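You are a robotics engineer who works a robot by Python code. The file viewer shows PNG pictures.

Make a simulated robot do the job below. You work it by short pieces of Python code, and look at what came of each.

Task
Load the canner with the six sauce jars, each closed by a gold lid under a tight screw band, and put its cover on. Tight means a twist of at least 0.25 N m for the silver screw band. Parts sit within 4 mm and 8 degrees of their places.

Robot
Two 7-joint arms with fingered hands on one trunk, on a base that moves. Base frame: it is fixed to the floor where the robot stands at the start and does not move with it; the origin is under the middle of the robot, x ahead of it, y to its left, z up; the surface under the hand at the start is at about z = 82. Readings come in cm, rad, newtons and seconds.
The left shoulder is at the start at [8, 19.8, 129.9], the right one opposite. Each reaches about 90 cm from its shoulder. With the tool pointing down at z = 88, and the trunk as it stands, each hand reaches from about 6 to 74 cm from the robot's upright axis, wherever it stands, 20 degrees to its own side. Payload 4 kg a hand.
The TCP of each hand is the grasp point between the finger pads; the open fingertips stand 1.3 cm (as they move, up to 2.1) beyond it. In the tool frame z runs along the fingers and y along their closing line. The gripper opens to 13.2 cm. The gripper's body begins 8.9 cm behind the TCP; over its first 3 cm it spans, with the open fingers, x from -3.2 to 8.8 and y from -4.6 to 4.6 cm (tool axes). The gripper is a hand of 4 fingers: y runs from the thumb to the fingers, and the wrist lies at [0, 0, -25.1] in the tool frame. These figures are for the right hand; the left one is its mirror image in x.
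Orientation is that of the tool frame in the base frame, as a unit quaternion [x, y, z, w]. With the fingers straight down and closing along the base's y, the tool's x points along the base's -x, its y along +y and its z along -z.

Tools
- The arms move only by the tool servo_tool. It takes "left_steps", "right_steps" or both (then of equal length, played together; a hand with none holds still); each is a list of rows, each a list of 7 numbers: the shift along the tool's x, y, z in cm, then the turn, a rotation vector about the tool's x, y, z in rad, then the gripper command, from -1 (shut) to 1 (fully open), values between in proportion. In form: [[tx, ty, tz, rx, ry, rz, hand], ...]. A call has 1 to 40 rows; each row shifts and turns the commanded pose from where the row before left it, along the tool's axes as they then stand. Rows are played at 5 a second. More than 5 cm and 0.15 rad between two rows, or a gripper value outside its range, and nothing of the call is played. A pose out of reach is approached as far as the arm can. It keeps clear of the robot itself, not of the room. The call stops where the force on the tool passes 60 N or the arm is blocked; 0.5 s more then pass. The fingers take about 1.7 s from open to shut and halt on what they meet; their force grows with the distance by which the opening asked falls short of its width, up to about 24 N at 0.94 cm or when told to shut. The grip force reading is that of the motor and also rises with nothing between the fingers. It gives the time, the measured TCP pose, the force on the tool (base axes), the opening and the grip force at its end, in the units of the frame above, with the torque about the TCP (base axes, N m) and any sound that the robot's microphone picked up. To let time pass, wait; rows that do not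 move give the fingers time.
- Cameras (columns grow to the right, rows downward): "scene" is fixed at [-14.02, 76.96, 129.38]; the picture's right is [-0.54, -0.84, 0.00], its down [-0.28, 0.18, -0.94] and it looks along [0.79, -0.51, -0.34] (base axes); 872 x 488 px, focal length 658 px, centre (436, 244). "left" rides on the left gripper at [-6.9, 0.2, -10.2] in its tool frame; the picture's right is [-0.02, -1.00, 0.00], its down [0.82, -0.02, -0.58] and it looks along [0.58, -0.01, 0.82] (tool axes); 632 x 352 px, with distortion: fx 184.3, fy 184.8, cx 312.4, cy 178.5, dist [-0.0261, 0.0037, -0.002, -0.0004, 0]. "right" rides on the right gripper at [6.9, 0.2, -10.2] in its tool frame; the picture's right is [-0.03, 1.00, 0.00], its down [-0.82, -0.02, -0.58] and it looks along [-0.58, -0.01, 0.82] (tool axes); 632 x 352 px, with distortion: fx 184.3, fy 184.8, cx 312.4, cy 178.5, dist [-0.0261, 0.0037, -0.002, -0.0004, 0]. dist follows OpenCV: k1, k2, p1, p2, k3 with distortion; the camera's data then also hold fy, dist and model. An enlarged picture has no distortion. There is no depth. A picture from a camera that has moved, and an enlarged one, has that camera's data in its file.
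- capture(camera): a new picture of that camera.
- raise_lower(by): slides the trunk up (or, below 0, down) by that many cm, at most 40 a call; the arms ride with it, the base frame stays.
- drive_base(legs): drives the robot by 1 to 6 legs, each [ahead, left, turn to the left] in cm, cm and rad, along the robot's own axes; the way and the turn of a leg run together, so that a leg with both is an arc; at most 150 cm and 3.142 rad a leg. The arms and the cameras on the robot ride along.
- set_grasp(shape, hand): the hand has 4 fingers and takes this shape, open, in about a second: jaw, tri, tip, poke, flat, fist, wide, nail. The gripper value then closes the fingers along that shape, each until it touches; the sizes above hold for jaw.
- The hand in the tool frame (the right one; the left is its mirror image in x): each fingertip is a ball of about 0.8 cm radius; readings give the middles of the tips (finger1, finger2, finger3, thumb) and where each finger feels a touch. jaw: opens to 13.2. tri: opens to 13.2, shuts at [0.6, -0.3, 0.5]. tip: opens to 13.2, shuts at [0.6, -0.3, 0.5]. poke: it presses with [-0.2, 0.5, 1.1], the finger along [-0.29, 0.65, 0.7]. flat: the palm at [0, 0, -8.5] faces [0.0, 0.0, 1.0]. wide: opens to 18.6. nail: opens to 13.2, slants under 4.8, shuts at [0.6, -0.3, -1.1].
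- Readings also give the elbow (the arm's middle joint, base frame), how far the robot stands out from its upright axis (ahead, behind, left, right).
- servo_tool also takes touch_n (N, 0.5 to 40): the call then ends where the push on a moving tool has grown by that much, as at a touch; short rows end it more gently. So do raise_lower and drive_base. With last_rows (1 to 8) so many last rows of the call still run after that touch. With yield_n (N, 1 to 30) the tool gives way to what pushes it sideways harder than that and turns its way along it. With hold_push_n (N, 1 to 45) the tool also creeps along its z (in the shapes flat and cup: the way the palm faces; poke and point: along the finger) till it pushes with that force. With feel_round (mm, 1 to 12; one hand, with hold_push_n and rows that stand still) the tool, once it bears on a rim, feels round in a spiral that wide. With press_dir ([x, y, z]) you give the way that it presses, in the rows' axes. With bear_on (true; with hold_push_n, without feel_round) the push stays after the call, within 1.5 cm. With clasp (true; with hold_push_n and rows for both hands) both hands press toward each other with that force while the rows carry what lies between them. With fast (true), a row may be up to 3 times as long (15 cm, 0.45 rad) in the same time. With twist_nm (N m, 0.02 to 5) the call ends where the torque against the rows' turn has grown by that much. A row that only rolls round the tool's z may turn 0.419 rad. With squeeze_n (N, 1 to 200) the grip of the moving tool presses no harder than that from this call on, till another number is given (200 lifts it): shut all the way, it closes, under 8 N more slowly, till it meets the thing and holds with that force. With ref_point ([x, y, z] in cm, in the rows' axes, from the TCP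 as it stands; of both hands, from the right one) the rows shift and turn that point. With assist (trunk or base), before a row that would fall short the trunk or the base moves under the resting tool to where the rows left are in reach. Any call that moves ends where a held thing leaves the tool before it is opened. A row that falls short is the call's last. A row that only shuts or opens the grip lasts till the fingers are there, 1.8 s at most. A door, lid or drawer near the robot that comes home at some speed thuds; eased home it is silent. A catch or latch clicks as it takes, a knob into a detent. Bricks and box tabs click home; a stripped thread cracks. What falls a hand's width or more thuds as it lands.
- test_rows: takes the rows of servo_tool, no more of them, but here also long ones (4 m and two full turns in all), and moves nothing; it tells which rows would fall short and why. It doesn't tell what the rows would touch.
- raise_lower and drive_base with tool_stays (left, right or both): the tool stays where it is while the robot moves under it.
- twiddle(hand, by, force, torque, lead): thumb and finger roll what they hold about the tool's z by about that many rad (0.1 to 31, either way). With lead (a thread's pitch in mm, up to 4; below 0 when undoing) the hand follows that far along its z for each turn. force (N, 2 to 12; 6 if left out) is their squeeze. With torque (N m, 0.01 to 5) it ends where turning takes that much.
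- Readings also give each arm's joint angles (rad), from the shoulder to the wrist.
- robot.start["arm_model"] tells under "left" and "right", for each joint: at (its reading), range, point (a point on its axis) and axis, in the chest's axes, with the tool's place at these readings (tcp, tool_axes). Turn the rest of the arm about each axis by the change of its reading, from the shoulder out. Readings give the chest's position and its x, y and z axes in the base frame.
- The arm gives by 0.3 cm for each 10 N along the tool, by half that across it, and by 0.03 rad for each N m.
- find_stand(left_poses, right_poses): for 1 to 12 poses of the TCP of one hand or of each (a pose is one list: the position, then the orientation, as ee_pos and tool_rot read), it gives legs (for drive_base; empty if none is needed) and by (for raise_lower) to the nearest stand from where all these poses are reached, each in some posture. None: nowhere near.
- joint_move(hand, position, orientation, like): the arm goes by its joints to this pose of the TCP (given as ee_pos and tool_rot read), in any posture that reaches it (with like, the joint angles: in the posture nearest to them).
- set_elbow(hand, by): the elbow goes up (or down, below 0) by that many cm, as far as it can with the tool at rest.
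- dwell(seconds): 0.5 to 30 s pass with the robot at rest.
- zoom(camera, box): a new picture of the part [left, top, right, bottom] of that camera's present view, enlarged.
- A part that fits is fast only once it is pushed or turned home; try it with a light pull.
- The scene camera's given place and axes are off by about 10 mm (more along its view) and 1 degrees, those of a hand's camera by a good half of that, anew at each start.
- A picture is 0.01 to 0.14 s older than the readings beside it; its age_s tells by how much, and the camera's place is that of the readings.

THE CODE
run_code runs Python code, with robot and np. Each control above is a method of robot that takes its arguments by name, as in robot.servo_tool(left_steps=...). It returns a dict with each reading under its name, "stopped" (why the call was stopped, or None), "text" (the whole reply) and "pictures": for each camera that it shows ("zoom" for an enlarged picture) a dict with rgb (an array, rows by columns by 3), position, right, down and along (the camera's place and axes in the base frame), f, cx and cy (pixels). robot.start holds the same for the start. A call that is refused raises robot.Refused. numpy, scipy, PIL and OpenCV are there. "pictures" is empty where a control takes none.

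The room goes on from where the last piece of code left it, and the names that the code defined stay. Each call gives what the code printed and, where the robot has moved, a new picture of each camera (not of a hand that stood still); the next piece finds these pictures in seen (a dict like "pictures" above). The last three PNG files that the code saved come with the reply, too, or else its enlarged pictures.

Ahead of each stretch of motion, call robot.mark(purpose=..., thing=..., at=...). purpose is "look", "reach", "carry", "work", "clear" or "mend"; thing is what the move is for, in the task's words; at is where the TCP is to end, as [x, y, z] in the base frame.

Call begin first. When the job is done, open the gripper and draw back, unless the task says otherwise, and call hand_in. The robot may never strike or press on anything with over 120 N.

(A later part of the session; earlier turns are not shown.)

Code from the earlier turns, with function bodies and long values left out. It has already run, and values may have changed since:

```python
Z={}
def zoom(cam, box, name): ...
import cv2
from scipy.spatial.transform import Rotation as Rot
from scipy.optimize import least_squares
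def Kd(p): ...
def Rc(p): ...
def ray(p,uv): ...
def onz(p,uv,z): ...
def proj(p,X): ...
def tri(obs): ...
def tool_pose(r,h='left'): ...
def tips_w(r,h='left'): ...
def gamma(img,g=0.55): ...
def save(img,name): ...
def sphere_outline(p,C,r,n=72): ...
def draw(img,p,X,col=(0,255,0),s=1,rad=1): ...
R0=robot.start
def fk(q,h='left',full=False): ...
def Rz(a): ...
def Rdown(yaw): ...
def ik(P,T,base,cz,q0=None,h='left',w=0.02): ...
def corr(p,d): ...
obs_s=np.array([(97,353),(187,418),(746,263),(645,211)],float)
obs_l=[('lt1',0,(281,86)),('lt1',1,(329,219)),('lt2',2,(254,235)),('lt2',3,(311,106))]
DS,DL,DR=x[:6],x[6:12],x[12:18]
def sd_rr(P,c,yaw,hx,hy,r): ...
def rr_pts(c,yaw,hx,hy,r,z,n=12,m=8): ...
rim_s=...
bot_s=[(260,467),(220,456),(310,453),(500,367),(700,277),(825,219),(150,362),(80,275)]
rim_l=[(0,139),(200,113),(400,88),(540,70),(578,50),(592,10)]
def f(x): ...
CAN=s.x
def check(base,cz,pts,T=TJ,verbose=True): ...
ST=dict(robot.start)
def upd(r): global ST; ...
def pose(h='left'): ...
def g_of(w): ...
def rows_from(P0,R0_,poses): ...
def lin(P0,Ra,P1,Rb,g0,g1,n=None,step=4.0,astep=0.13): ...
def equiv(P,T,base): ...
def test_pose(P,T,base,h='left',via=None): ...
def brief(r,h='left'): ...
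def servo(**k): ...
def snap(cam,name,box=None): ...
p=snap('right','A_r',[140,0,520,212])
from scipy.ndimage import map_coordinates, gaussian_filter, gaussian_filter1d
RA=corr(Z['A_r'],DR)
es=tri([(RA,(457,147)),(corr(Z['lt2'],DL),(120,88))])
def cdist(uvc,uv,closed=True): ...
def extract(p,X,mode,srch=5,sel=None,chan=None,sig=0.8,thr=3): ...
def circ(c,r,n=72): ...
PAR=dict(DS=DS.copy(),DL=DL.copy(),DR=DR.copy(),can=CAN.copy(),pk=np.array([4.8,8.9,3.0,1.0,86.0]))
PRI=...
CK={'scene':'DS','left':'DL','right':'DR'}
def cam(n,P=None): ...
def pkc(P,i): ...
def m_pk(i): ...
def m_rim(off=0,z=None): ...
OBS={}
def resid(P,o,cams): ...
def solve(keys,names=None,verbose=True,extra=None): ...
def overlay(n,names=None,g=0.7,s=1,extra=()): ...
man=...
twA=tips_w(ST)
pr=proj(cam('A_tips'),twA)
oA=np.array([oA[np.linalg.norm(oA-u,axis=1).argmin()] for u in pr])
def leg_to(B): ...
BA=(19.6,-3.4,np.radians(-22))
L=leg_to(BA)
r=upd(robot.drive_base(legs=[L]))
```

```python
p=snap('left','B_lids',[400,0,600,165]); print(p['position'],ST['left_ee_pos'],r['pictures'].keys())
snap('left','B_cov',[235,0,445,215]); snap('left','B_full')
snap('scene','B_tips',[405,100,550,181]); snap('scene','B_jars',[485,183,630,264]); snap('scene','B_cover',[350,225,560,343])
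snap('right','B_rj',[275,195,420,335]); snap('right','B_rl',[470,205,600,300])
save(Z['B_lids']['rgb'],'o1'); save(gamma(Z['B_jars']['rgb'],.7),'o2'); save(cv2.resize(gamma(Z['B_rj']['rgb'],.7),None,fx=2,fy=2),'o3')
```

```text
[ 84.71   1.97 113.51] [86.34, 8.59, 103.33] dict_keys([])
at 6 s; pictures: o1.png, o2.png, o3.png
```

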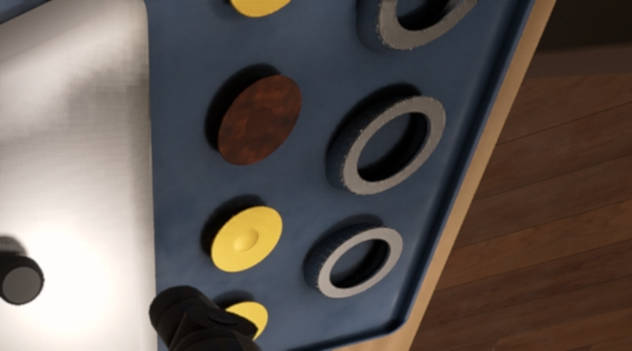

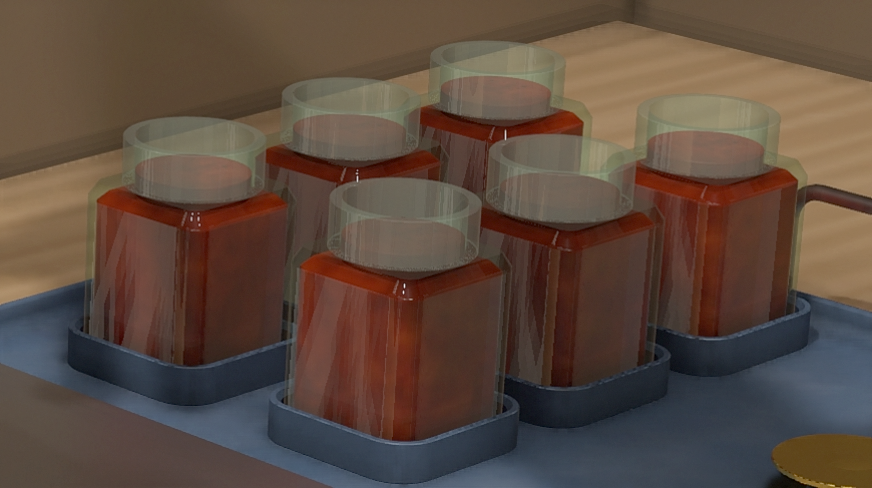

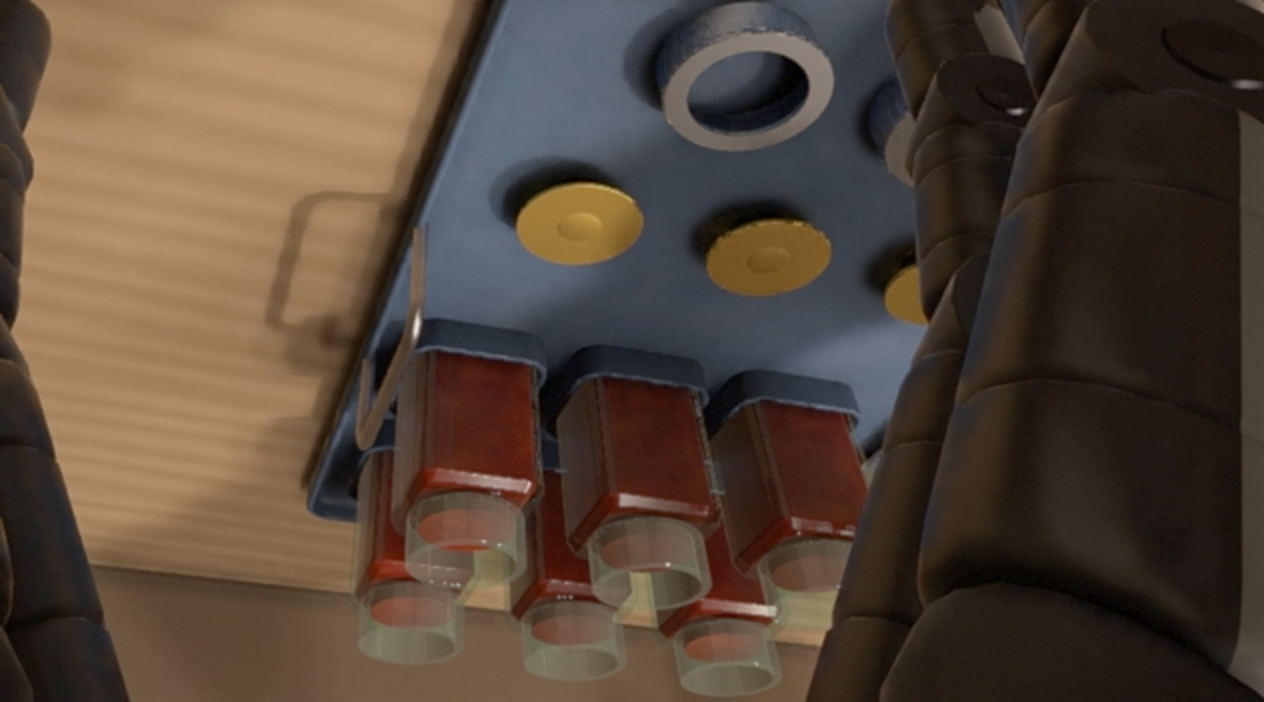

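```python
PAR['lid']=np.r_[onz(cam('lids1'),[(180,266),(377,190),(560,121)],84.1)[:,:2].ravel(),onz(cam('lids2'),[(125,274),(277,215),(417,161),(547,110)],84.1)[:,:2].ravel()]
PAR['lidg']=np.array([2.3,84.1])
PAR['band']=np.r_[onz(cam('lids1'),[(471,334),(671,247)],84.3)[:,:2].ravel(),onz(cam('lids2'),[(257,387),(422,315),(573,249),(713,190)],84.3)[:,:2].ravel()]
PAR['bandg']=np.array([2.7,1.9,84.3])
PAR['jar']=onz(cam('B_jars'),[(405,200),(561,155),(708,113),(194,137),(350,96),(497,59)],90.9)[:,:2].ravel()
PAR['jarg']=np.array([2.25,90.9])
def m_lid(i): return lambda P: circ(np.r_[P['lid'][2*i:2*i+2],P['lidg'][1]],P['lidg'][0],48)
def m_band(i,k): return lambda P: circ(np.r_[P['band'][2*i:2*i+2],P['bandg'][2]],P['bandg'][k],48)
def m_jar(i): return lambda P: circ(np.r_[P['jar'][2*i:2*i+2],P['jarg'][1]],P['jarg'][0],48)
yel=lambda a:(a[...,0]+a[...,1])/2-a[...,2]
def lidobs(n,ids,srch):
    for i in ids:
        pts=extract(cam(n),m_lid(i)(PAR),'in',srch,chan=yel,thr=6)
        OBS[f'{n}_L{i}']=(n,'cv',m_lid(i),pts,1.0)
LIDV=[('lids1',[0,1,3]),('lids2',[3,4,5,6]),('r1',[4,5,6]),('B_lids',[1]),('B_rj',[5,6])]
for n,ids in LIDV: lidobs(n,ids,14)
def ell(cx,cy,a,b,ts): return np.array([(cx+a*np.cos(t),cy+b*np.sin(t)) for t in np.radians(ts)])
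jp={0:[(330,200),(360,182),(405,178),(455,186),(481,203),(440,220),(380,221)],1:[(489,154),(520,138),(561,135),(610,142),(635,158),(590,175),(530,173)],2:[(637,112),(670,96),(708,94),(755,101),(780,117),(735,133),(675,129)],3:[(123,136),(155,120),(194,117),(240,123),(266,139),(220,156),(160,155)],4:[(281,95),(310,80),(350,78),(395,83),(419,98),(375,114),(315,112)],5:[(430,58),(460,43),(497,41),(540,47),(565,62),(520,77),(465,75)]}
for i,v in jp.items(): OBS[f'Bj{i}']=('B_jars','cv',m_jar(i),np.array(v,float),2.)
rp={2:[(408,560),(430,582),(470,590),(510,580),(526,558)],1:[(591,580),(615,605),(655,612),(695,602),(711,578)],5:[(360,642),(380,660),(412,665),(450,657),(463,640)],4:[(524,660),(545,677),(575,681),(610,675),(626,657)],3:[(678,676),(700,692),(732,696),(765,690),(781,672)]}
for i,v in rp.items(): OBS[f'Brj{i}']=('B_rj','cv',m_jar(i),np.array(v,float)/2-.25,1.)
twB=tips_w(ST)
solve(['DS','DL','DR','can','pk','lid','lidg','jar','jarg'],verbose=False)
for n,ids in LIDV: lidobs(n,ids,4)
solve(['DS','DL','DR','can','pk','lid','lidg','jar','jarg'])
ex=[m_band(i,k)(PAR) for i in range(6) for k in (0,1)]
save(overlay('B_lids',s=2,extra=ex),'o1'); save(overlay('B_rj',s=2,extra=ex),'o2'); save(overlay('B_tips',extra=[sphere_outline(cam('B_tips'),C,0.8,36) for C in twB]),'o3')
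```

```text
{'A_pk1': 0.8, 'A_pk4': 0.5, 'A_pk0': 0.5, 'A_pk3': 0.5, 'A_pk2': 0.7, 'A_pk5': 0.4, 'A_rim': 1.3, 's_rim': 1.6, 's_bot': 4.4, 'l_rim': 1.7, 's_pk0': 1.7, 's_pk1': 4.1, 's_pk2': 1.7, 'l_pk3': 0.5, 'l_pk4': 1.3, 'l_pk5': 0.7, 's_tips': 2.0, 'lt0': 2.9, 'lt1': 2.8, 'lt2': 2.9, 'lt3': 4.2, 'A_tips': 1.7, 'lids1_L0': 1.1, 'lids1_L1': 1.2, 'lids1_L3': 1.1, 'lids2_L3': 1.1, 'lids2_L4': 1.1, 'lids2_L5': 1.1, 'lids2_L6': 1.1, 'r1_L4': 0.4, 'r1_L5': 0.3, 'r1_L6': 0.4, 'B_lids_L1': 0.5, 'B_rj_L5': 0.4, 'B_rj_L6': 0.4, 'Bj0': 1.0, 'Bj1': 0.9, 'Bj2': 0.8, 'Bj3': 0.8, 'Bj4': 0.7, 'Bj5': 0.9, 'Brj2': 0.7, 'Brj1': 1.2, 'Brj5': 0.6, 'Brj4': 0.2, 'Brj3': 0.8}
DS [-1.26 -0.65  1.32 -0.2  -0.13 -0.07] +- [-0. -0.  0. -0. -0. -0.]
DL [-0.02  0.13 -0.06 -0.45 -0.21 -0.53] +- [-0.  0. -0. -0. -0. -0.]
DR [-0.17 -0.57 -0.05  0.5  -0.29 -0.29] +- [-0. -0. -0.  0. -0. -0.]
can [59.98 54.07  0.12 10.47 14.41  2.44 93.54] +- [0. 0. 0. 0. 0. 0. 0.]
pk [ 4.79  9.    3.17  1.29 85.52] +- [0. 0. 0. 0. 0.]
lid [      62.68       23.16       63.66       15.26 -1513293.44 -1342032.6        65.67       -0.59       66.68       -8.49       67.69      -16.42       68.71
      -24.35] +- [ 0.  0.  0.  0. -0. -0.  0. -0.  0. -0.  0. -0.  0. -0.]
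lidg [ 2.48 83.87] +- [0. 0.]
jar [ 79.75  -7.87  80.73 -15.75  81.69 -23.63  89.08  -6.66  90.11 -14.53  91.04 -22.42] +- [ 0. -0.  0. -0.  0. -0.  0. -0.  0. -0.  0. -0.]
jarg [ 2.45 90.86] +- [0. 0.]
at 6 s; pictures: o1.png, o2.png, o3.png
```

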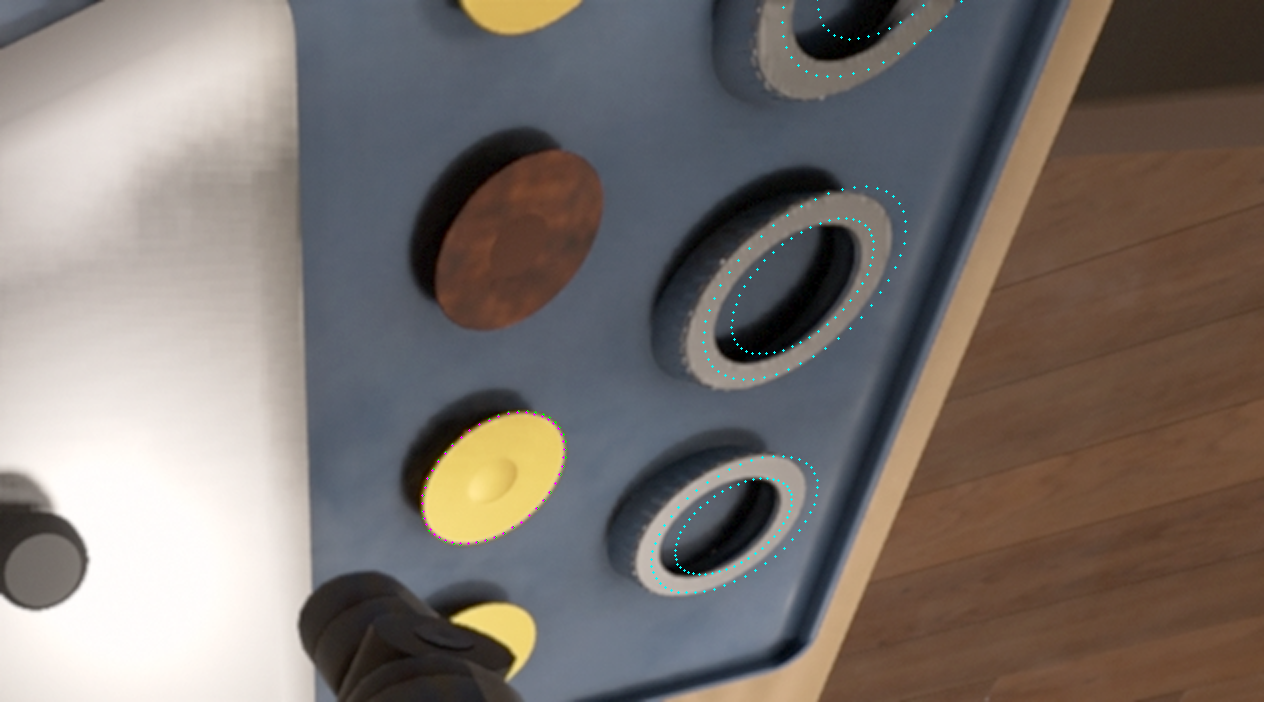

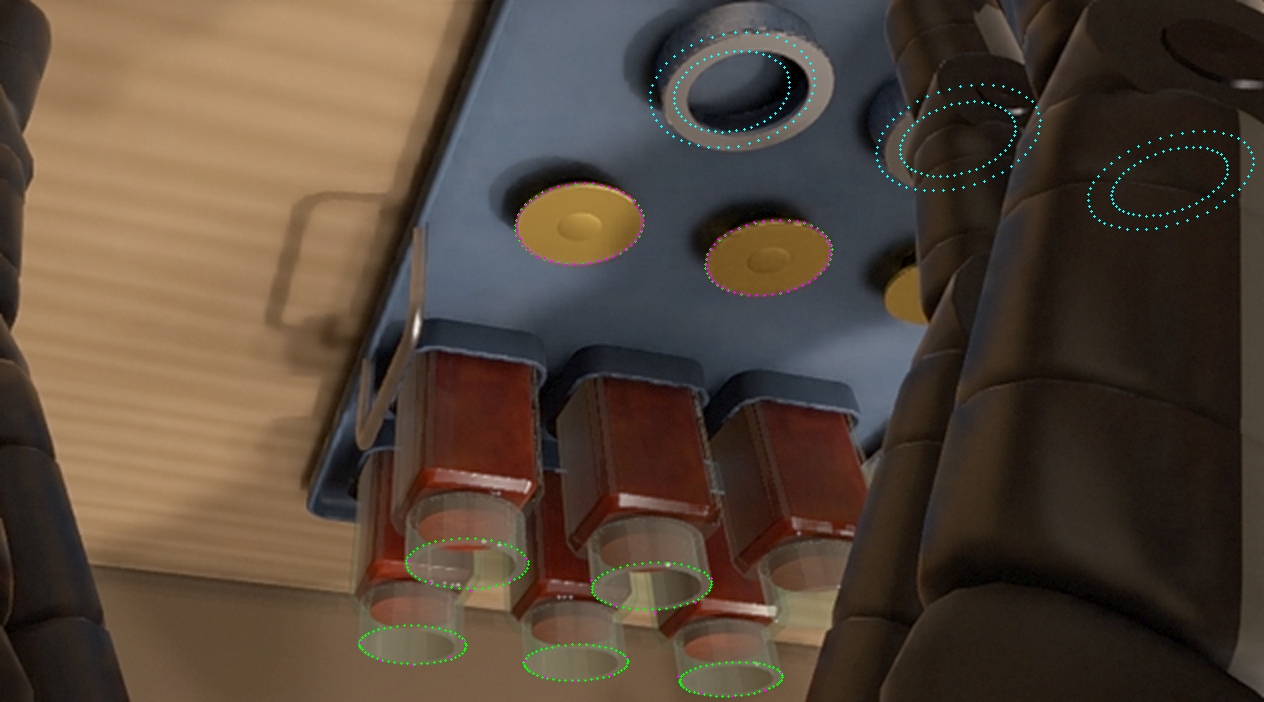

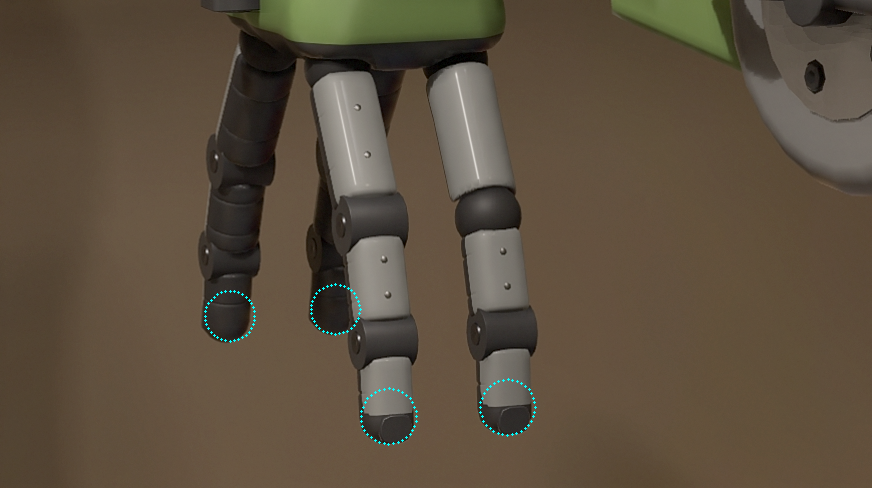

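```python
PAR['lid'][4:6]=[64.66,7.33]
PRI['lid']=(PAR['lid'].copy(),np.full(14,2.0)); PRI['jar']=(PAR['jar'].copy(),np.full(12,2.0)); PRI['band']=(PAR['band'].copy(),np.full(12,2.0))
OBS['B_tips']=('B_tips','pt',lambda P,tw=twB:tw,None,2.0)
oB=np.array([(227,316),(334,309),(388,416),(507,407)],float); pr=proj(cam('B_tips'),twB)
OBS['B_tips']=('B_tips','pt',lambda P,tw=twB:tw,np.array([oB[np.linalg.norm(oB-u,axis=1).argmin()] for u in pr]),2.0)
def yaw_of(R): return np.arctan2(-R[1,0],-R[0,0])
def smooth_poly(W,rad):
    W=[np.array(w,float) for w in W]; out=[W[0]]
    for i in range(1,len(W)-1):
        a,b,c=W[i-1],W[i],W[i+1]; ri=rad[i-1] if np.ndim(rad) else rad
        la,lc=np.linalg.norm(a-b),np.linalg.norm(c-b)
        p0=b+(a-b)/la*min(ri,la*(0.5 if i>1 else 0.95)); p1=b+(c-b)/lc*min(ri,lc*(0.5 if i<len(W)-2 else 0.95))
        for t in np.linspace(0,1,15): out.append((1-t)**2*p0+2*t*(1-t)*b+t*t*p1)
    out.append(W[-1]); return np.array(out)
def path(W,yaw1,g0,g1,rad=6,vmax=4.5,acc=1.0,yfr=(0,1),gfr=(0,1),nmin=1,start=None):
    """poses from the present TCP through W, tool straight down, ending with yaw1 (unwrapped near the present yaw by caller)"""
    P0,Ra=pose() if start is None else start
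    C=smooth_poly([P0]+list(W),rad); s=np.r_[0,np.cumsum(np.linalg.norm(np.diff(C,axis=0),axis=1))]; L=s[-1]
    y0=yaw_of(Ra); tilt=Rot.from_matrix(Ra@Rdown(y0).T).as_rotvec()
    for n in range(nmin,200):
        v=np.minimum(vmax,acc*np.minimum(np.arange(1,n+1),np.arange(n,0,-1))).astype(float)
        if v.sum()<L: continue
        fr=np.cumsum(v)/v.sum(); tt=np.arange(1,n+1)/n
        fy=np.clip((tt-yfr[0])/(yfr[1]-yfr[0]),0,1)
        if np.abs(np.diff(np.r_[0,fy])).max()*abs(yaw1-y0)<0.14: break
    fg=np.clip((tt-gfr[0])/(gfr[1]-gfr[0]),0,1)
    return [(np.array([np.interp(f*L,s,C[:,k]) for k in range(3)]),Rot.from_rotvec(tilt*(1-t)).as_matrix()@Rdown(y0+(yaw1-y0)*a),g0+(g1-g0)*b) for f,a,b,t in zip(fr,fy,fg,tt)]
def go(poses,test=True,**k):
    P0,Ra=pose(); rows=rows_from(P0,Ra,poses)
    if test:
        t=robot.test_rows(left_steps=rows)['text'].split('\n')[0]
        if not t.startswith('every'): raise RuntimeError(t)
    return servo(left_steps=rows,**k)
def jarxy(i): return PAR['jar'][2*i:2*i+2].copy()
YJ=np.radians(7.1-90)
print(np.degrees(PAR['can'][2]), np.degrees(np.arctan2(*(jarxy(2)-jarxy(0))*[1,-1])))
robot.mark(purpose='reach',thing='sauce jar',at=[*jarxy(3),90.4])
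r=go(path([np.r_[jarxy(3),100.5],np.r_[jarxy(3),96.5]],YJ,1,g_of(6.0),rad=5))
print(r['left_fingertips'])
snap('left','C_j',[235,20,455,200]); snap('scene','C_s',[455,140,635,262])
save(overlay('C_j',s=2,extra=[m_jar(i)(PAR) for i in range(6)]+[sphere_outline(cam('C_j'),C,0.8,36) for C in tips_w(ST)]),'o1')
save(overlay('C_s',extra=[sphere_outline(cam('C_s'),C,0.8,36) for C in tips_w(ST)]),'o2')
```

```text
7.113761546818991 7.032467922418618
t=8.0 stop=None P=[88.62 -6.54 96.83] yaw=-82.9 zax=[0.0, 0.0, -1.0] F=[0.4, -0.3, 0.5] Tq=[0.01, 0.01, 0.0] w=5.76 gf=0.1 q=[0.052, 0.583, 0.815, 0.452, 0.871, -2.342, 1.323] cz=130.73
   > left joints allow a turn about the tool's z of: [4.712, -1.745]
[[-1.8, 3.42, 0.53], [1.85, 3.47, 0.42], [1.85, -3.39, 0.52], [-1.85, -3.89, 0.52]]
at 8 s; pictures: scene, left, o1.png, o2.png
```

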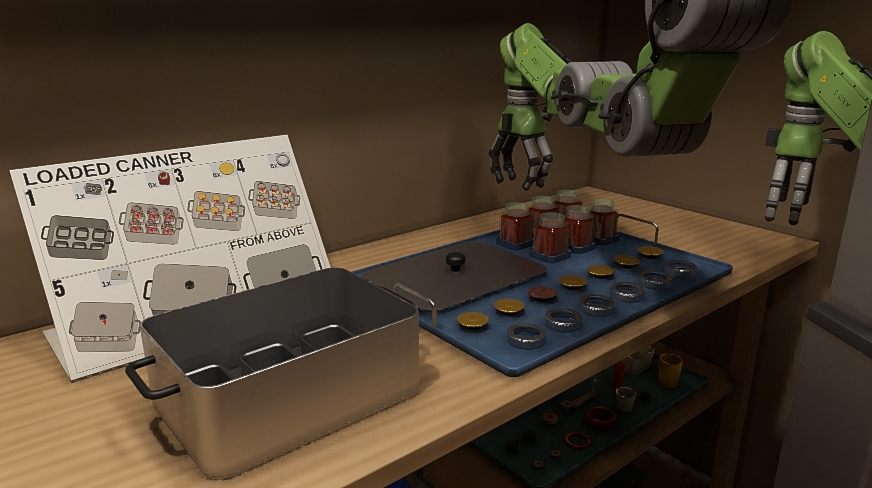

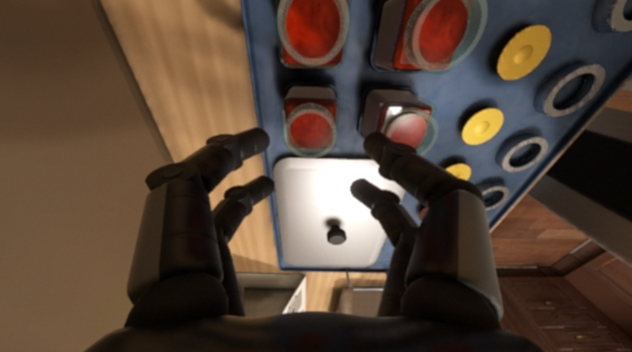

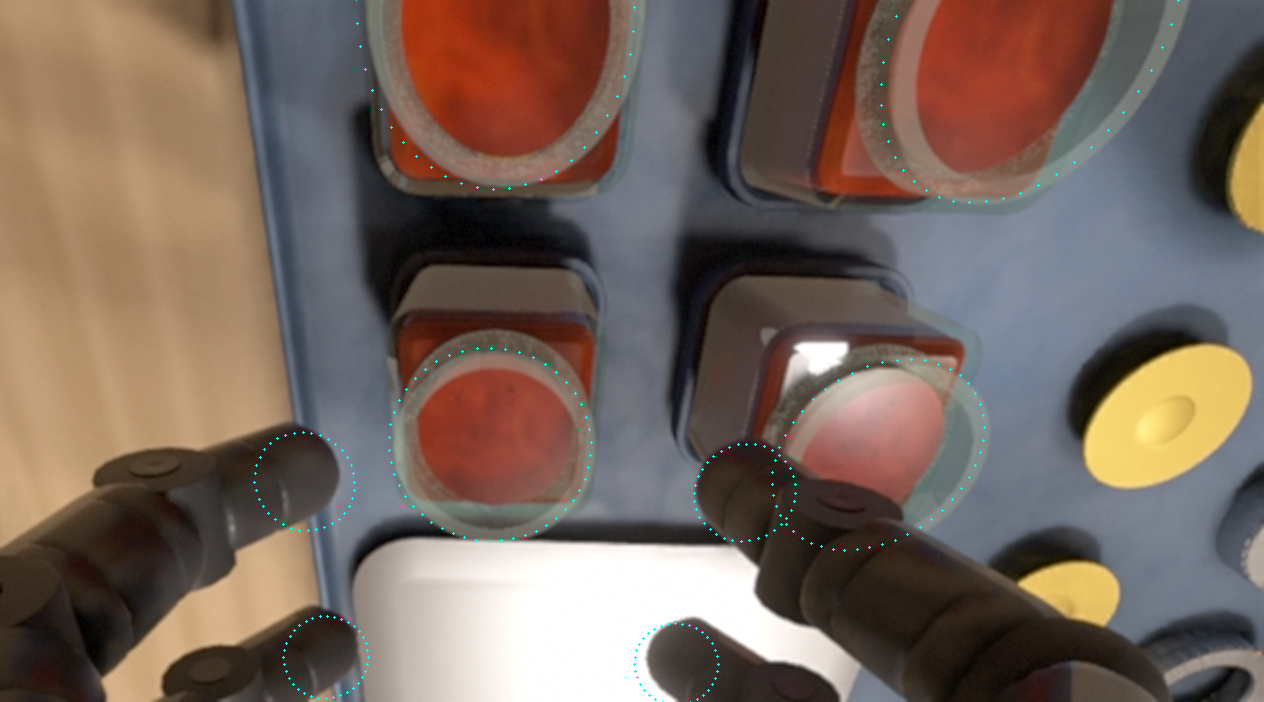

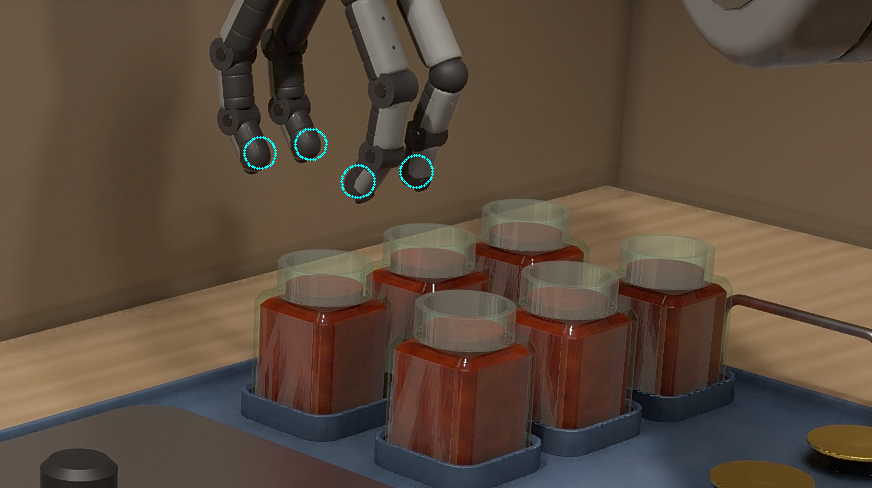

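```python
p=snap('scene','C_f',[480,125,580,200]); save(gamma(p['rgb'],.7),'o1')
p=snap('left','C_lf',[110,110,510,330]); save(cv2.resize(gamma(p['rgb'],.6),None,fx=2,fy=2,interpolation=cv2.INTER_CUBIC),'o2')
def on_tool_plane(n,uv,xv,tool=None):
    c=cam(n); P,R=Z[n]['tool'] if tool is None else tool
    o=R.T@(np.array(c['position'])-P); v=ray(c,uv)@R
    return o+v*((xv-o[0])/v[:,0])[:,None]
print(p['position'], Z['C_j']['position'])
print(on_tool_plane('C_s',[(227,120),(220,52),(372,157),(382,92)],2.85))
print(on_tool_plane('C_j',np.array([(155,466),(843,502)])/2,-2.8))
print(on_tool_plane('C_j',np.array([(212,668),(795,688)])/2,0.85))
print('open',on_tool_plane('s_tips',[(222,328),(272,175),(760,190),(727,68)],2.85,tool_pose(R0)))
print(robot.test_rows(left_steps=[[0,0,0.01,0,0,0,g_of(6)]])['text'])
```

```text
[ 89.65 -13.41 106.99] [ 89.65 -13.41 106.99]
[[ 2.85  4.9  -1.18]
 [ 2.85  5.56 -4.59]
 [ 2.85 -5.17 -1.21]
 [ 2.85 -5.6  -4.49]]
[[-2.8   4.91 -1.26]
 [-2.8  -4.4  -1.72]]
[[ 0.85  4.92 -1.2 ]
 [ 0.85 -4.9  -1.29]]
open [[ 2.85  7.11 -1.9 ]
 [ 2.85  5.93 -4.96]
 [ 2.85 -6.83 -1.81]
 [ 2.85 -5.71 -4.92]]
every row is in reach
left fingertips at the last pose, as now bent (base frame): [[92.5, -7.9, 96.2], [92.0, -4.3, 96.2], [85.3, -5.2, 96.2], [85.2, -8.8, 96.2]]
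at 8 s; pictures: scene, o1.png, o2.png
```

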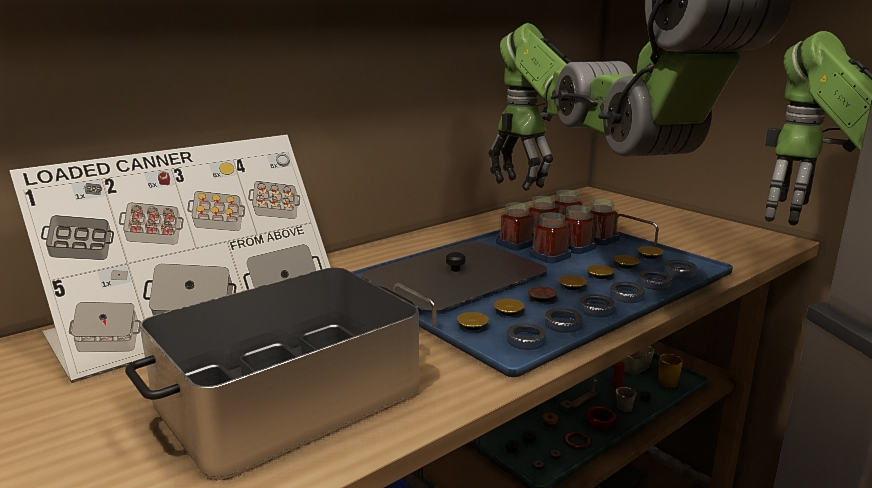

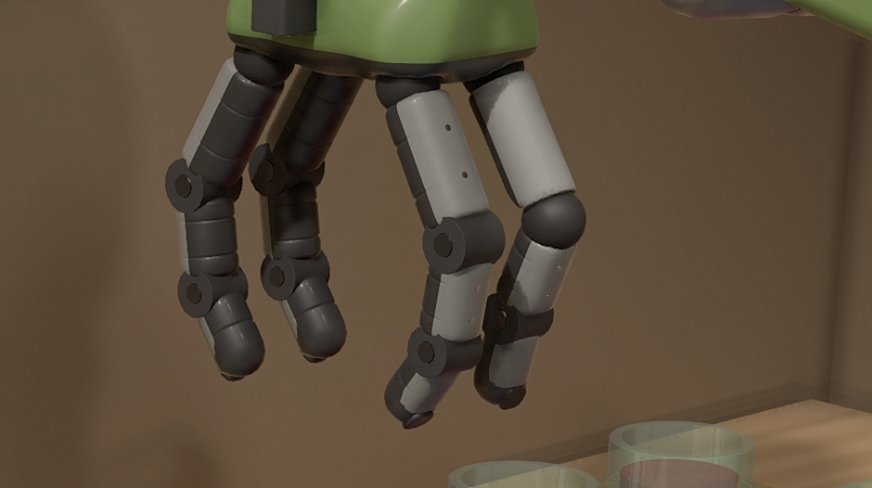

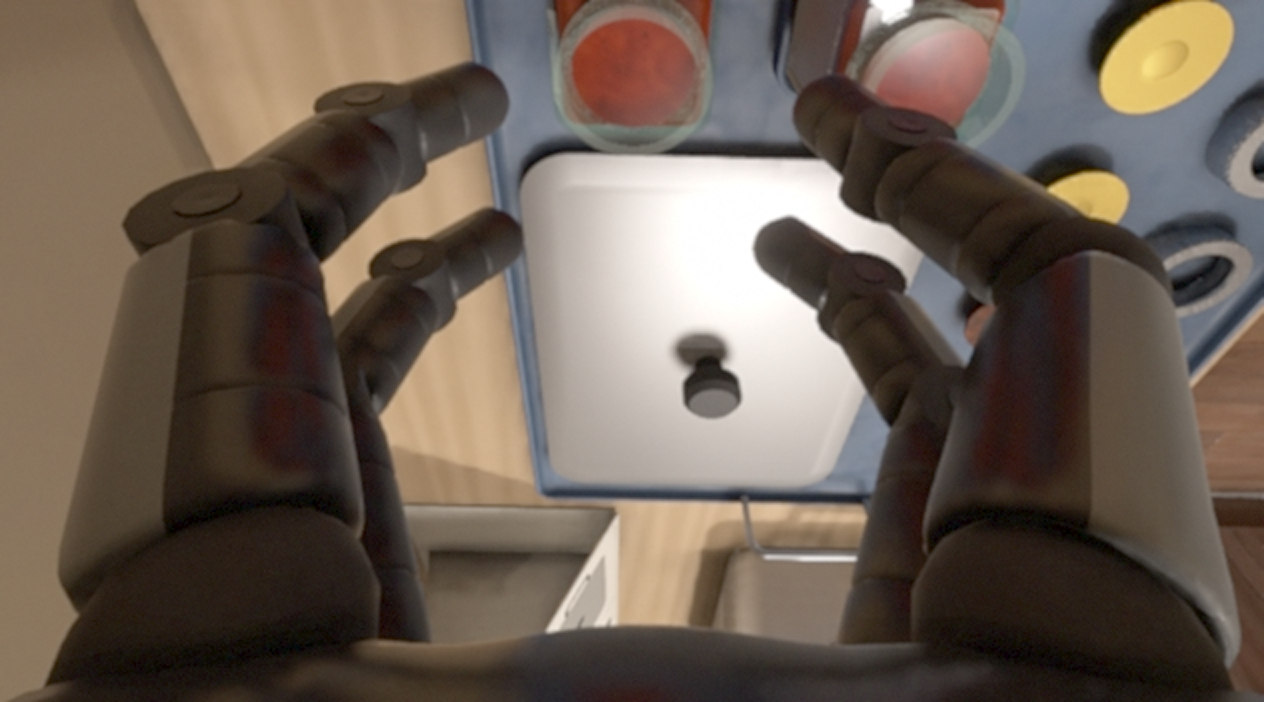

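```python
robot.mark(purpose='reach',thing='sauce jar',at=[*jarxy(3),90.6])
r=upd(robot.set_grasp(shape='tri',hand='left')); brief(r); print(r['left_fingertips'])
p=snap('scene','D_f',[465,115,595,205]); save(gamma(p['rgb'],.7),'o1')
```

```text
t=8.9 stop=None P=[88.61 -6.52 96.86] yaw=-83.0 zax=[0.0, 0.0, -1.0] F=[-0.7, -0.3, 0.0] Tq=[-0.02, -0.01, 0.02] w=12.65 gf=0.1 q=[0.052, 0.581, 0.817, 0.454, 0.871, -2.344, 1.323] cz=130.73
[[-1.83, 7.3, 0.6], [1.8, 7.28, 0.51], [1.77, -7.26, 0.48], [-1.82, -7.36, 0.46]]
at 9 s; pictures: scene, left, o1.png
```

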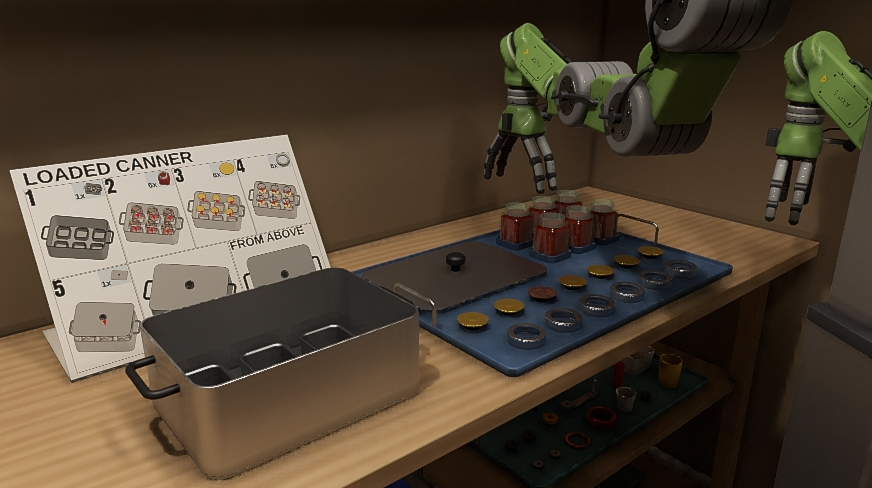

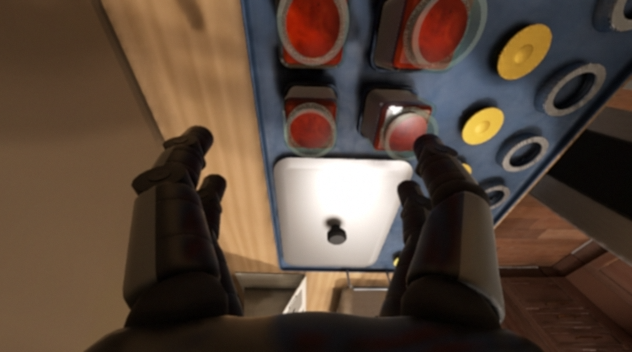

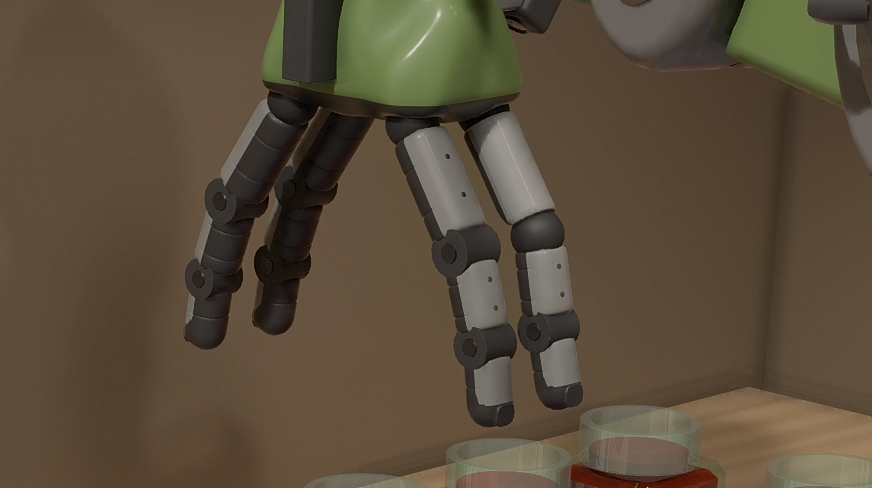

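```python
r=servo(left_steps=[[0,0,0,0,0,0,g_of(6.4)]]); print(r['left_fingertips'])
p=snap('scene','D_f2',[465,115,595,205]); save(gamma(p['rgb'],.7),'o1')
```

```text
t=10.7 stop=None P=[88.62 -6.52 96.86] yaw=-83.0 zax=[0.0, 0.0, -1.0] F=[-0.1, -0.1, -0.8] Tq=[0.05, 0.0, 0.0] w=6.4 gf=0.0 q=[0.052, 0.581, 0.817, 0.454, 0.871, -2.344, 1.323] cz=130.73
   > left joints allow a turn about the tool's z of: [4.712, -1.745]
[[-1.78, 4.06, 0.59], [1.72, 3.96, 0.64], [1.84, -4.0, 0.62], [-1.79, -4.08, 0.61]]
at 11 s; pictures: scene, left, o1.png
```

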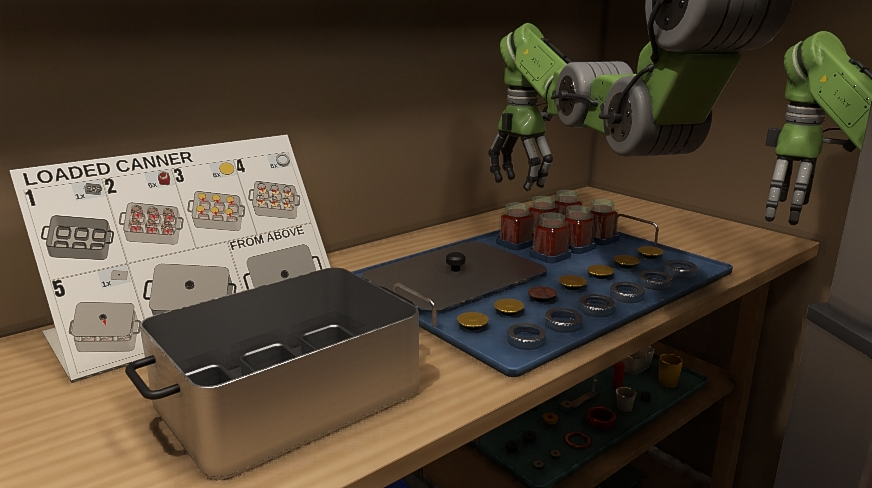

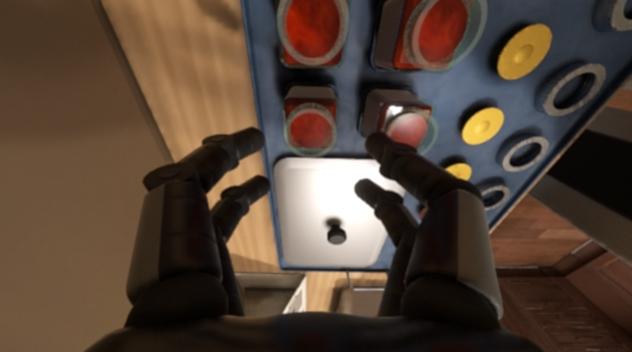

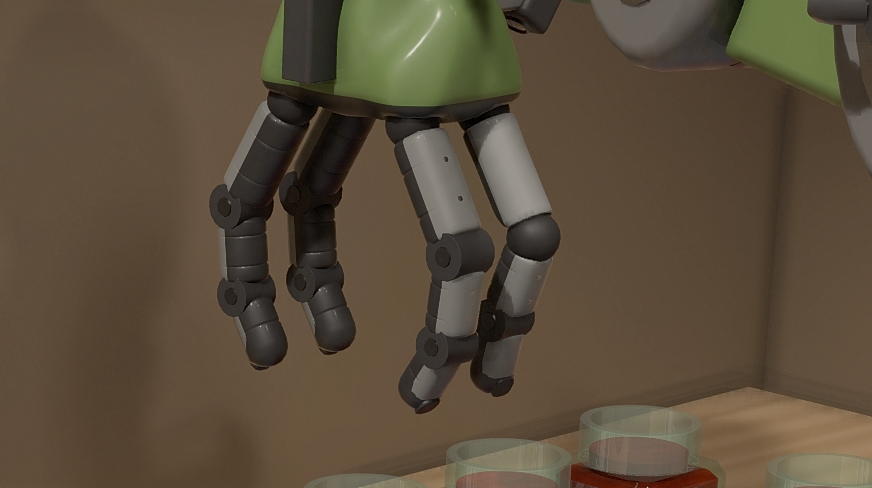

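```python
snap('left','D_b',[440,0,632,230]); snap('scene','D_b1',[495,285,640,366]); snap('scene','D_b2',[575,235,720,316])
grey=lambda a:255*np.sqrt(a.mean(2)/255)+0.8*(a[...,0]-a[...,2])
PAR['band']+=np.tile([0.45,0.15],6); PAR['bandg']=np.array([2.85,2.05,84.1])
def bandobs(n,ids,srch):
    for i in ids:
        for k,mode in ((0,'in'),(1,'out')):
            pts=extract(cam(n),m_band(i,k)(PAR),mode,srch,chan=grey,thr=3)
            OBS[f'{n}_B{i}{k}']=(n,'cv',m_band(i,k),pts,1.5)
BV=[('B_lids',[0,1]),('B_rj',[5]),('r1',[4,5]),('D_b',[2,3]),('D_b1',[0,1,2,3]),('D_b2',[3,4,5])]
for sr in (8,5,3):
    for n,ids in BV: bandobs(n,ids,sr)
    solve(['band','bandg'],names=[k for k in OBS if '_B' in k],verbose=sr==3)
save(overlay('D_b',s=2),'o1'); save(overlay('D_b1'),'o2'); save(overlay('D_b2'),'o3')
```

```text
{'B_lids_B00': 0.8, 'B_lids_B01': 0.6, 'B_lids_B10': 0.9, 'B_lids_B11': 0.6, 'B_rj_B50': 0.5, 'B_rj_B51': 0.6, 'r1_B40': 0.5, 'r1_B41': 0.6, 'r1_B50': 0.2, 'r1_B51': 0.3, 'D_b_B20': 0.7, 'D_b_B21': 1.0, 'D_b_B30': 0.7, 'D_b_B31': 0.6, 'D_b1_B00': 1.1, 'D_b1_B01': 1.6, 'D_b1_B10': 1.0, 'D_b1_B11': 1.6, 'D_b1_B20': 0.9, 'D_b1_B21': 1.7, 'D_b1_B30': 0.3, 'D_b1_B31': 1.3, 'D_b2_B30': 0.8, 'D_b2_B31': 1.6, 'D_b2_B40': 1.1, 'D_b2_B41': 1.7, 'D_b2_B50': 1.1, 'D_b2_B51': 1.6}
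band [ 54.65  19.11  55.71  10.81  56.76   2.48  57.83  -5.85  58.86 -14.12  59.92 -22.46] +- [0.02 0.02 0.02 0.02 0.02 0.02 0.02 0.02 0.02 0.02 0.02 0.02]
bandg [ 2.83  1.97 84.08] +- [0.01 0.01 0.01]
at 11 s; pictures: o1.png, o2.png, o3.png
```

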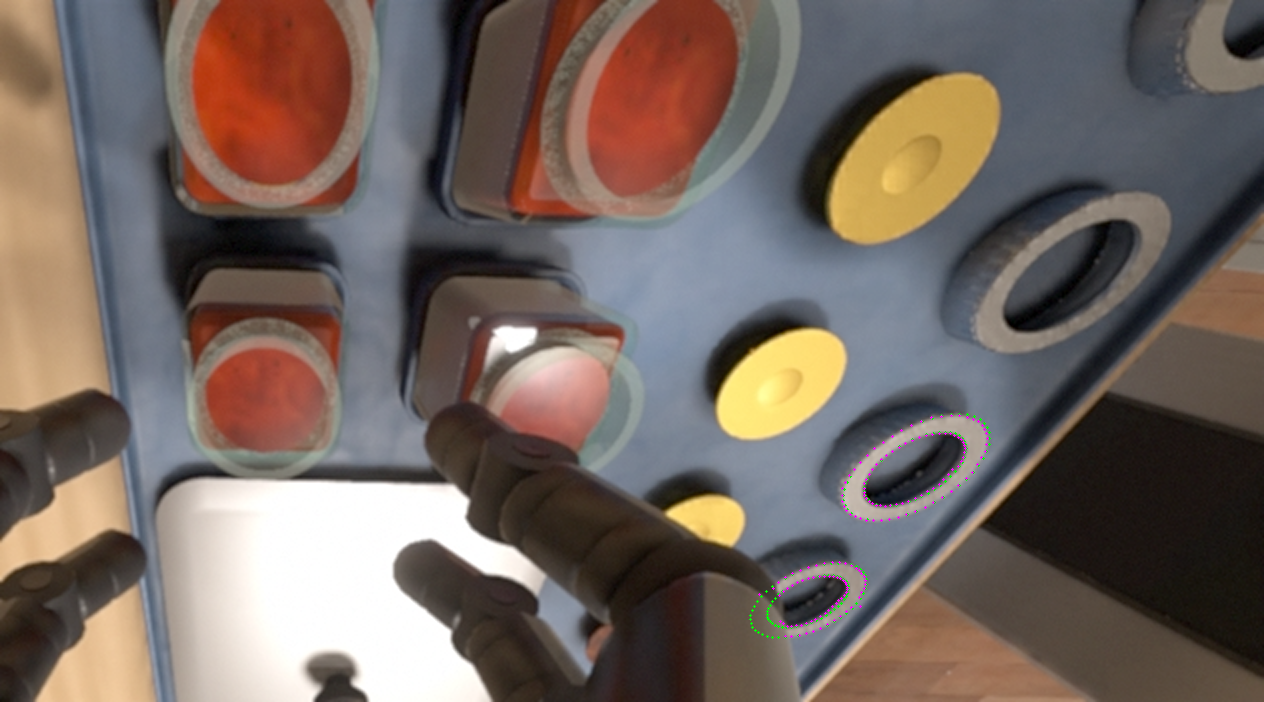

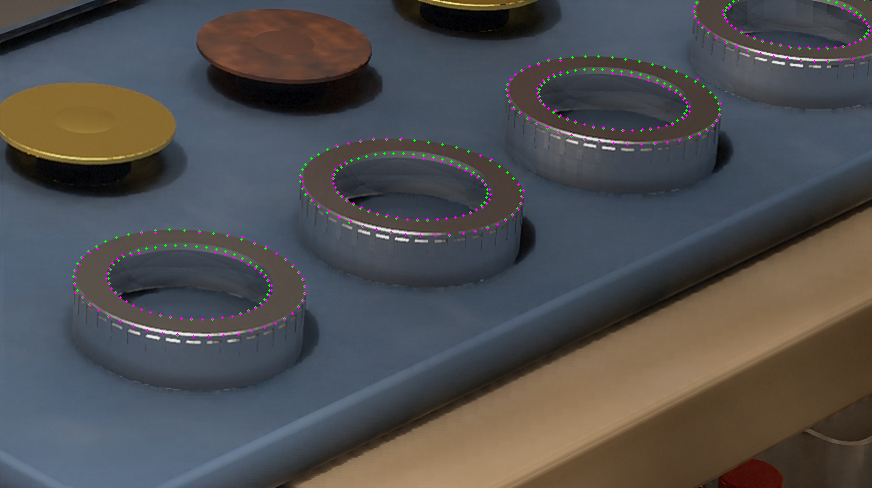

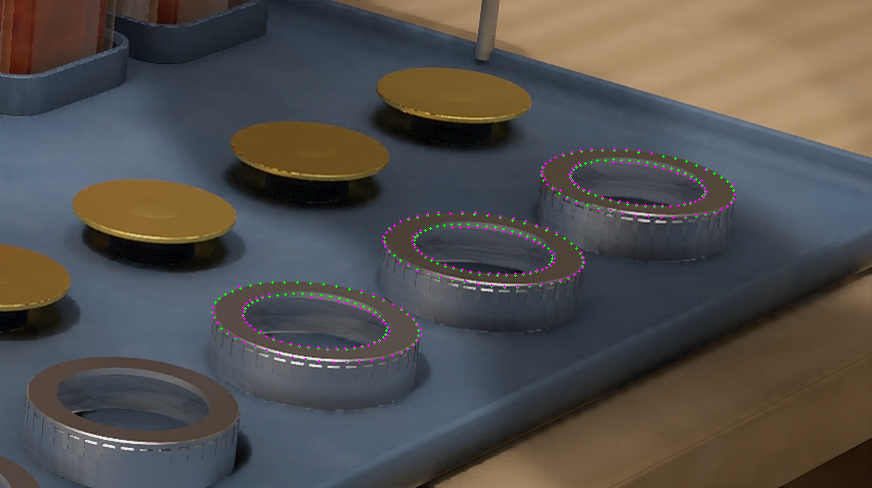

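```python
lidobs('D_b',[4,5],8); lidobs('D_b',[4,5],3); lidobs('D_b2',[4,5,6],5)
cj={3:[(393,440),(410,385),(450,354),(495,347),(550,362),(586,405),(594,455),(565,518),(500,540),(440,526),(402,480)],4:[(369,20),(380,105),(420,160),(500,188),(580,168),(625,105),(644,20)],0:[(987,430),(970,480),(935,518),(975,385)]}
for i,v in cj.items(): OBS[f'Cj{i}']=('C_j','cv',m_jar(i),np.array(v,float)/2-.25,1.5)
snap('left','D_t',[225,110,405,210]); twD=tips_w(ST)
ALL=['DS','DL','DR','can','pk','lid','lidg','jar','jarg','band','bandg']
solve(ALL)
save(overlay('D_t',s=2,extra=[m_jar(3)(PAR)]+[sphere_outline(cam('D_t'),C,0.8,36) for C in twD]),'o1')
b=ST['robot x, y, heading']; SH=np.array(ST['chest position'])+Rz(b[2])@[7.63,19.83,0]; print(SH)
for az in (-40,-20,0,20,35):
    out=[]
    for z in (84.2,81.2):
        ok=None
        for rr in (32,30,28,26,24,22,20):
            a=b[2]+np.radians(az); e=np.array([np.cos(a),np.sin(a),0]); S=np.r_[SH[:2],0]
            T=Rdown(a-np.pi/2)
            ps=[(S+e*48+[0,0,z+11],T,0),(S+e*(rr+4)+[0,0,z+5],T,0),(S+e*rr+[0,0,z+2.5],T,0),(S+e*rr+[0,0,z],T,0)]
            t=robot.test_rows(left_steps=rows_from(*pose(),ps))['text']
            if t.startswith('every'): ok=rr
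            else: break
        out.append(ok)
    print(az,out)
```

```text
{'A_pk1': 0.7, 'A_pk4': 0.6, 'A_pk0': 0.5, 'A_pk3': 0.5, 'A_pk2': 0.7, 'A_pk5': 0.4, 'A_rim': 1.2, 's_rim': 1.6, 's_bot': 4.5, 'l_rim': 1.8, 's_pk0': 1.7, 's_pk1': 4.1, 's_pk2': 1.7, 'l_pk3': 0.5, 'l_pk4': 1.4, 'l_pk5': 0.7, 's_tips': 1.9, 'lt0': 4.5, 'lt1': 4.0, 'lt2': 3.4, 'lt3': 4.7, 'A_tips': 1.7, 'lids1_L0': 1.1, 'lids1_L1': 1.2, 'lids1_L3': 1.0, 'lids2_L3': 1.0, 'lids2_L4': 1.1, 'lids2_L5': 1.1, 'lids2_L6': 1.1, 'r1_L4': 0.4, 'r1_L5': 0.3, 'r1_L6': 0.4, 'B_lids_L1': 0.3, 'B_rj_L5': 0.4, 'B_rj_L6': 0.4, 'Bj0': 1.2, 'Bj1': 1.0, 'Bj2': 0.8, 'Bj3': 1.0, 'Bj4': 0.9, 'Bj5': 0.9, 'Brj2': 0.7, 'Brj1': 1.1, 'Brj5': 0.6, 'Brj4': 0.4, 'Brj3': 0.7, 'B_tips': 0.7, 'B_lids_B00': 0.3, 'B_lids_B01': 0.2, 'B_lids_B10': 0.4, 'B_lids_B11': 0.5, 'B_rj_B50': 0.4, 'B_rj_B51': 0.6, 'r1_B40': 0.4, 'r1_B41': 0.4, 'r1_B50': 0.2, 'r1_B51': 0.3, 'D_b_B20': 0.6, 'D_b_B21': 0.8, 'D_b_B30': 0.3, 'D_b_B31': 0.4, 'D_b1_B00': 1.0, 'D_b1_B01': 1.6, 'D_b1_B10': 0.7, 'D_b1_B11': 1.7, 'D_b1_B20': 0.8, 'D_b1_B21': 1.7, 'D_b1_B30': 0.3, 'D_b1_B31': 1.3, 'D_b2_B30': 0.7, 'D_b2_B31': 1.6, 'D_b2_B40': 0.9, 'D_b2_B41': 1.8, 'D_b2_B50': 1.0, 'D_b2_B51': 1.7, 'D_b_L4': 0.3, 'D_b_L5': 0.4, 'D_b2_L4': 1.2, 'D_b2_L5': 1.2, 'D_b2_L6': 1.2, 'Cj3': 0.8, 'Cj4': 1.7, 'Cj0': 0.3}
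DS [-1.32 -0.68  1.28 -0.23 -0.08 -0.08] +- [0.06 0.07 0.13 0.04 0.04 0.04]
DL [-0.1   0.16 -0.09 -0.44 -0.03 -0.53] +- [0.04 0.04 0.03 0.05 0.07 0.07]
DR [-0.13 -0.62 -0.08  0.49 -0.29 -0.32] +- [0.08 0.07 0.07 0.08 0.12 0.05]
can [59.93 54.08  0.13 10.46 14.42  2.54 93.55] +- [0.04 0.04 0.   0.03 0.03 0.11 0.03]
pk [ 4.79  8.99  3.17  1.29 85.54] +- [0.01 0.02 0.01 0.07 0.04]
lid [ 62.62  23.17  63.59  15.28  64.66   7.33  65.6   -0.57  66.61  -8.48  67.61 -16.41  68.62 -24.33] +- [0.05 0.03 0.04 0.03 2.   2.   0.04 0.03 0.04 0.03 0.04 0.03 0.04 0.04]
lidg [ 2.48 83.89] +- [0.   0.03]
jar [ 79.66  -7.87  80.64 -15.73  81.6  -23.6   89.    -6.67  89.97 -14.47  90.93 -22.39] +- [0.05 0.05 0.07 0.06 0.07 0.06 0.04 0.03 0.04 0.04 0.08 0.06]
jarg [ 2.47 90.87] +- [0.01 0.03]
band [ 54.57  19.14  55.63  10.83  56.68   2.51  57.74  -5.82  58.78 -14.11  59.84 -22.44] +- [0.04 0.03 0.04 0.03 0.04 0.03 0.04 0.03 0.04 0.04 0.04 0.04]
bandg [ 2.83  1.97 84.11] +- [0.01 0.01 0.03]
[ 34.85  12.03 130.73]
-40 [20, 20]
-20 [20, 20]
0 [20, 20]
20 [24, 20]
35 [24, 20]
at 11 s; pictures: scene, o1.png
```

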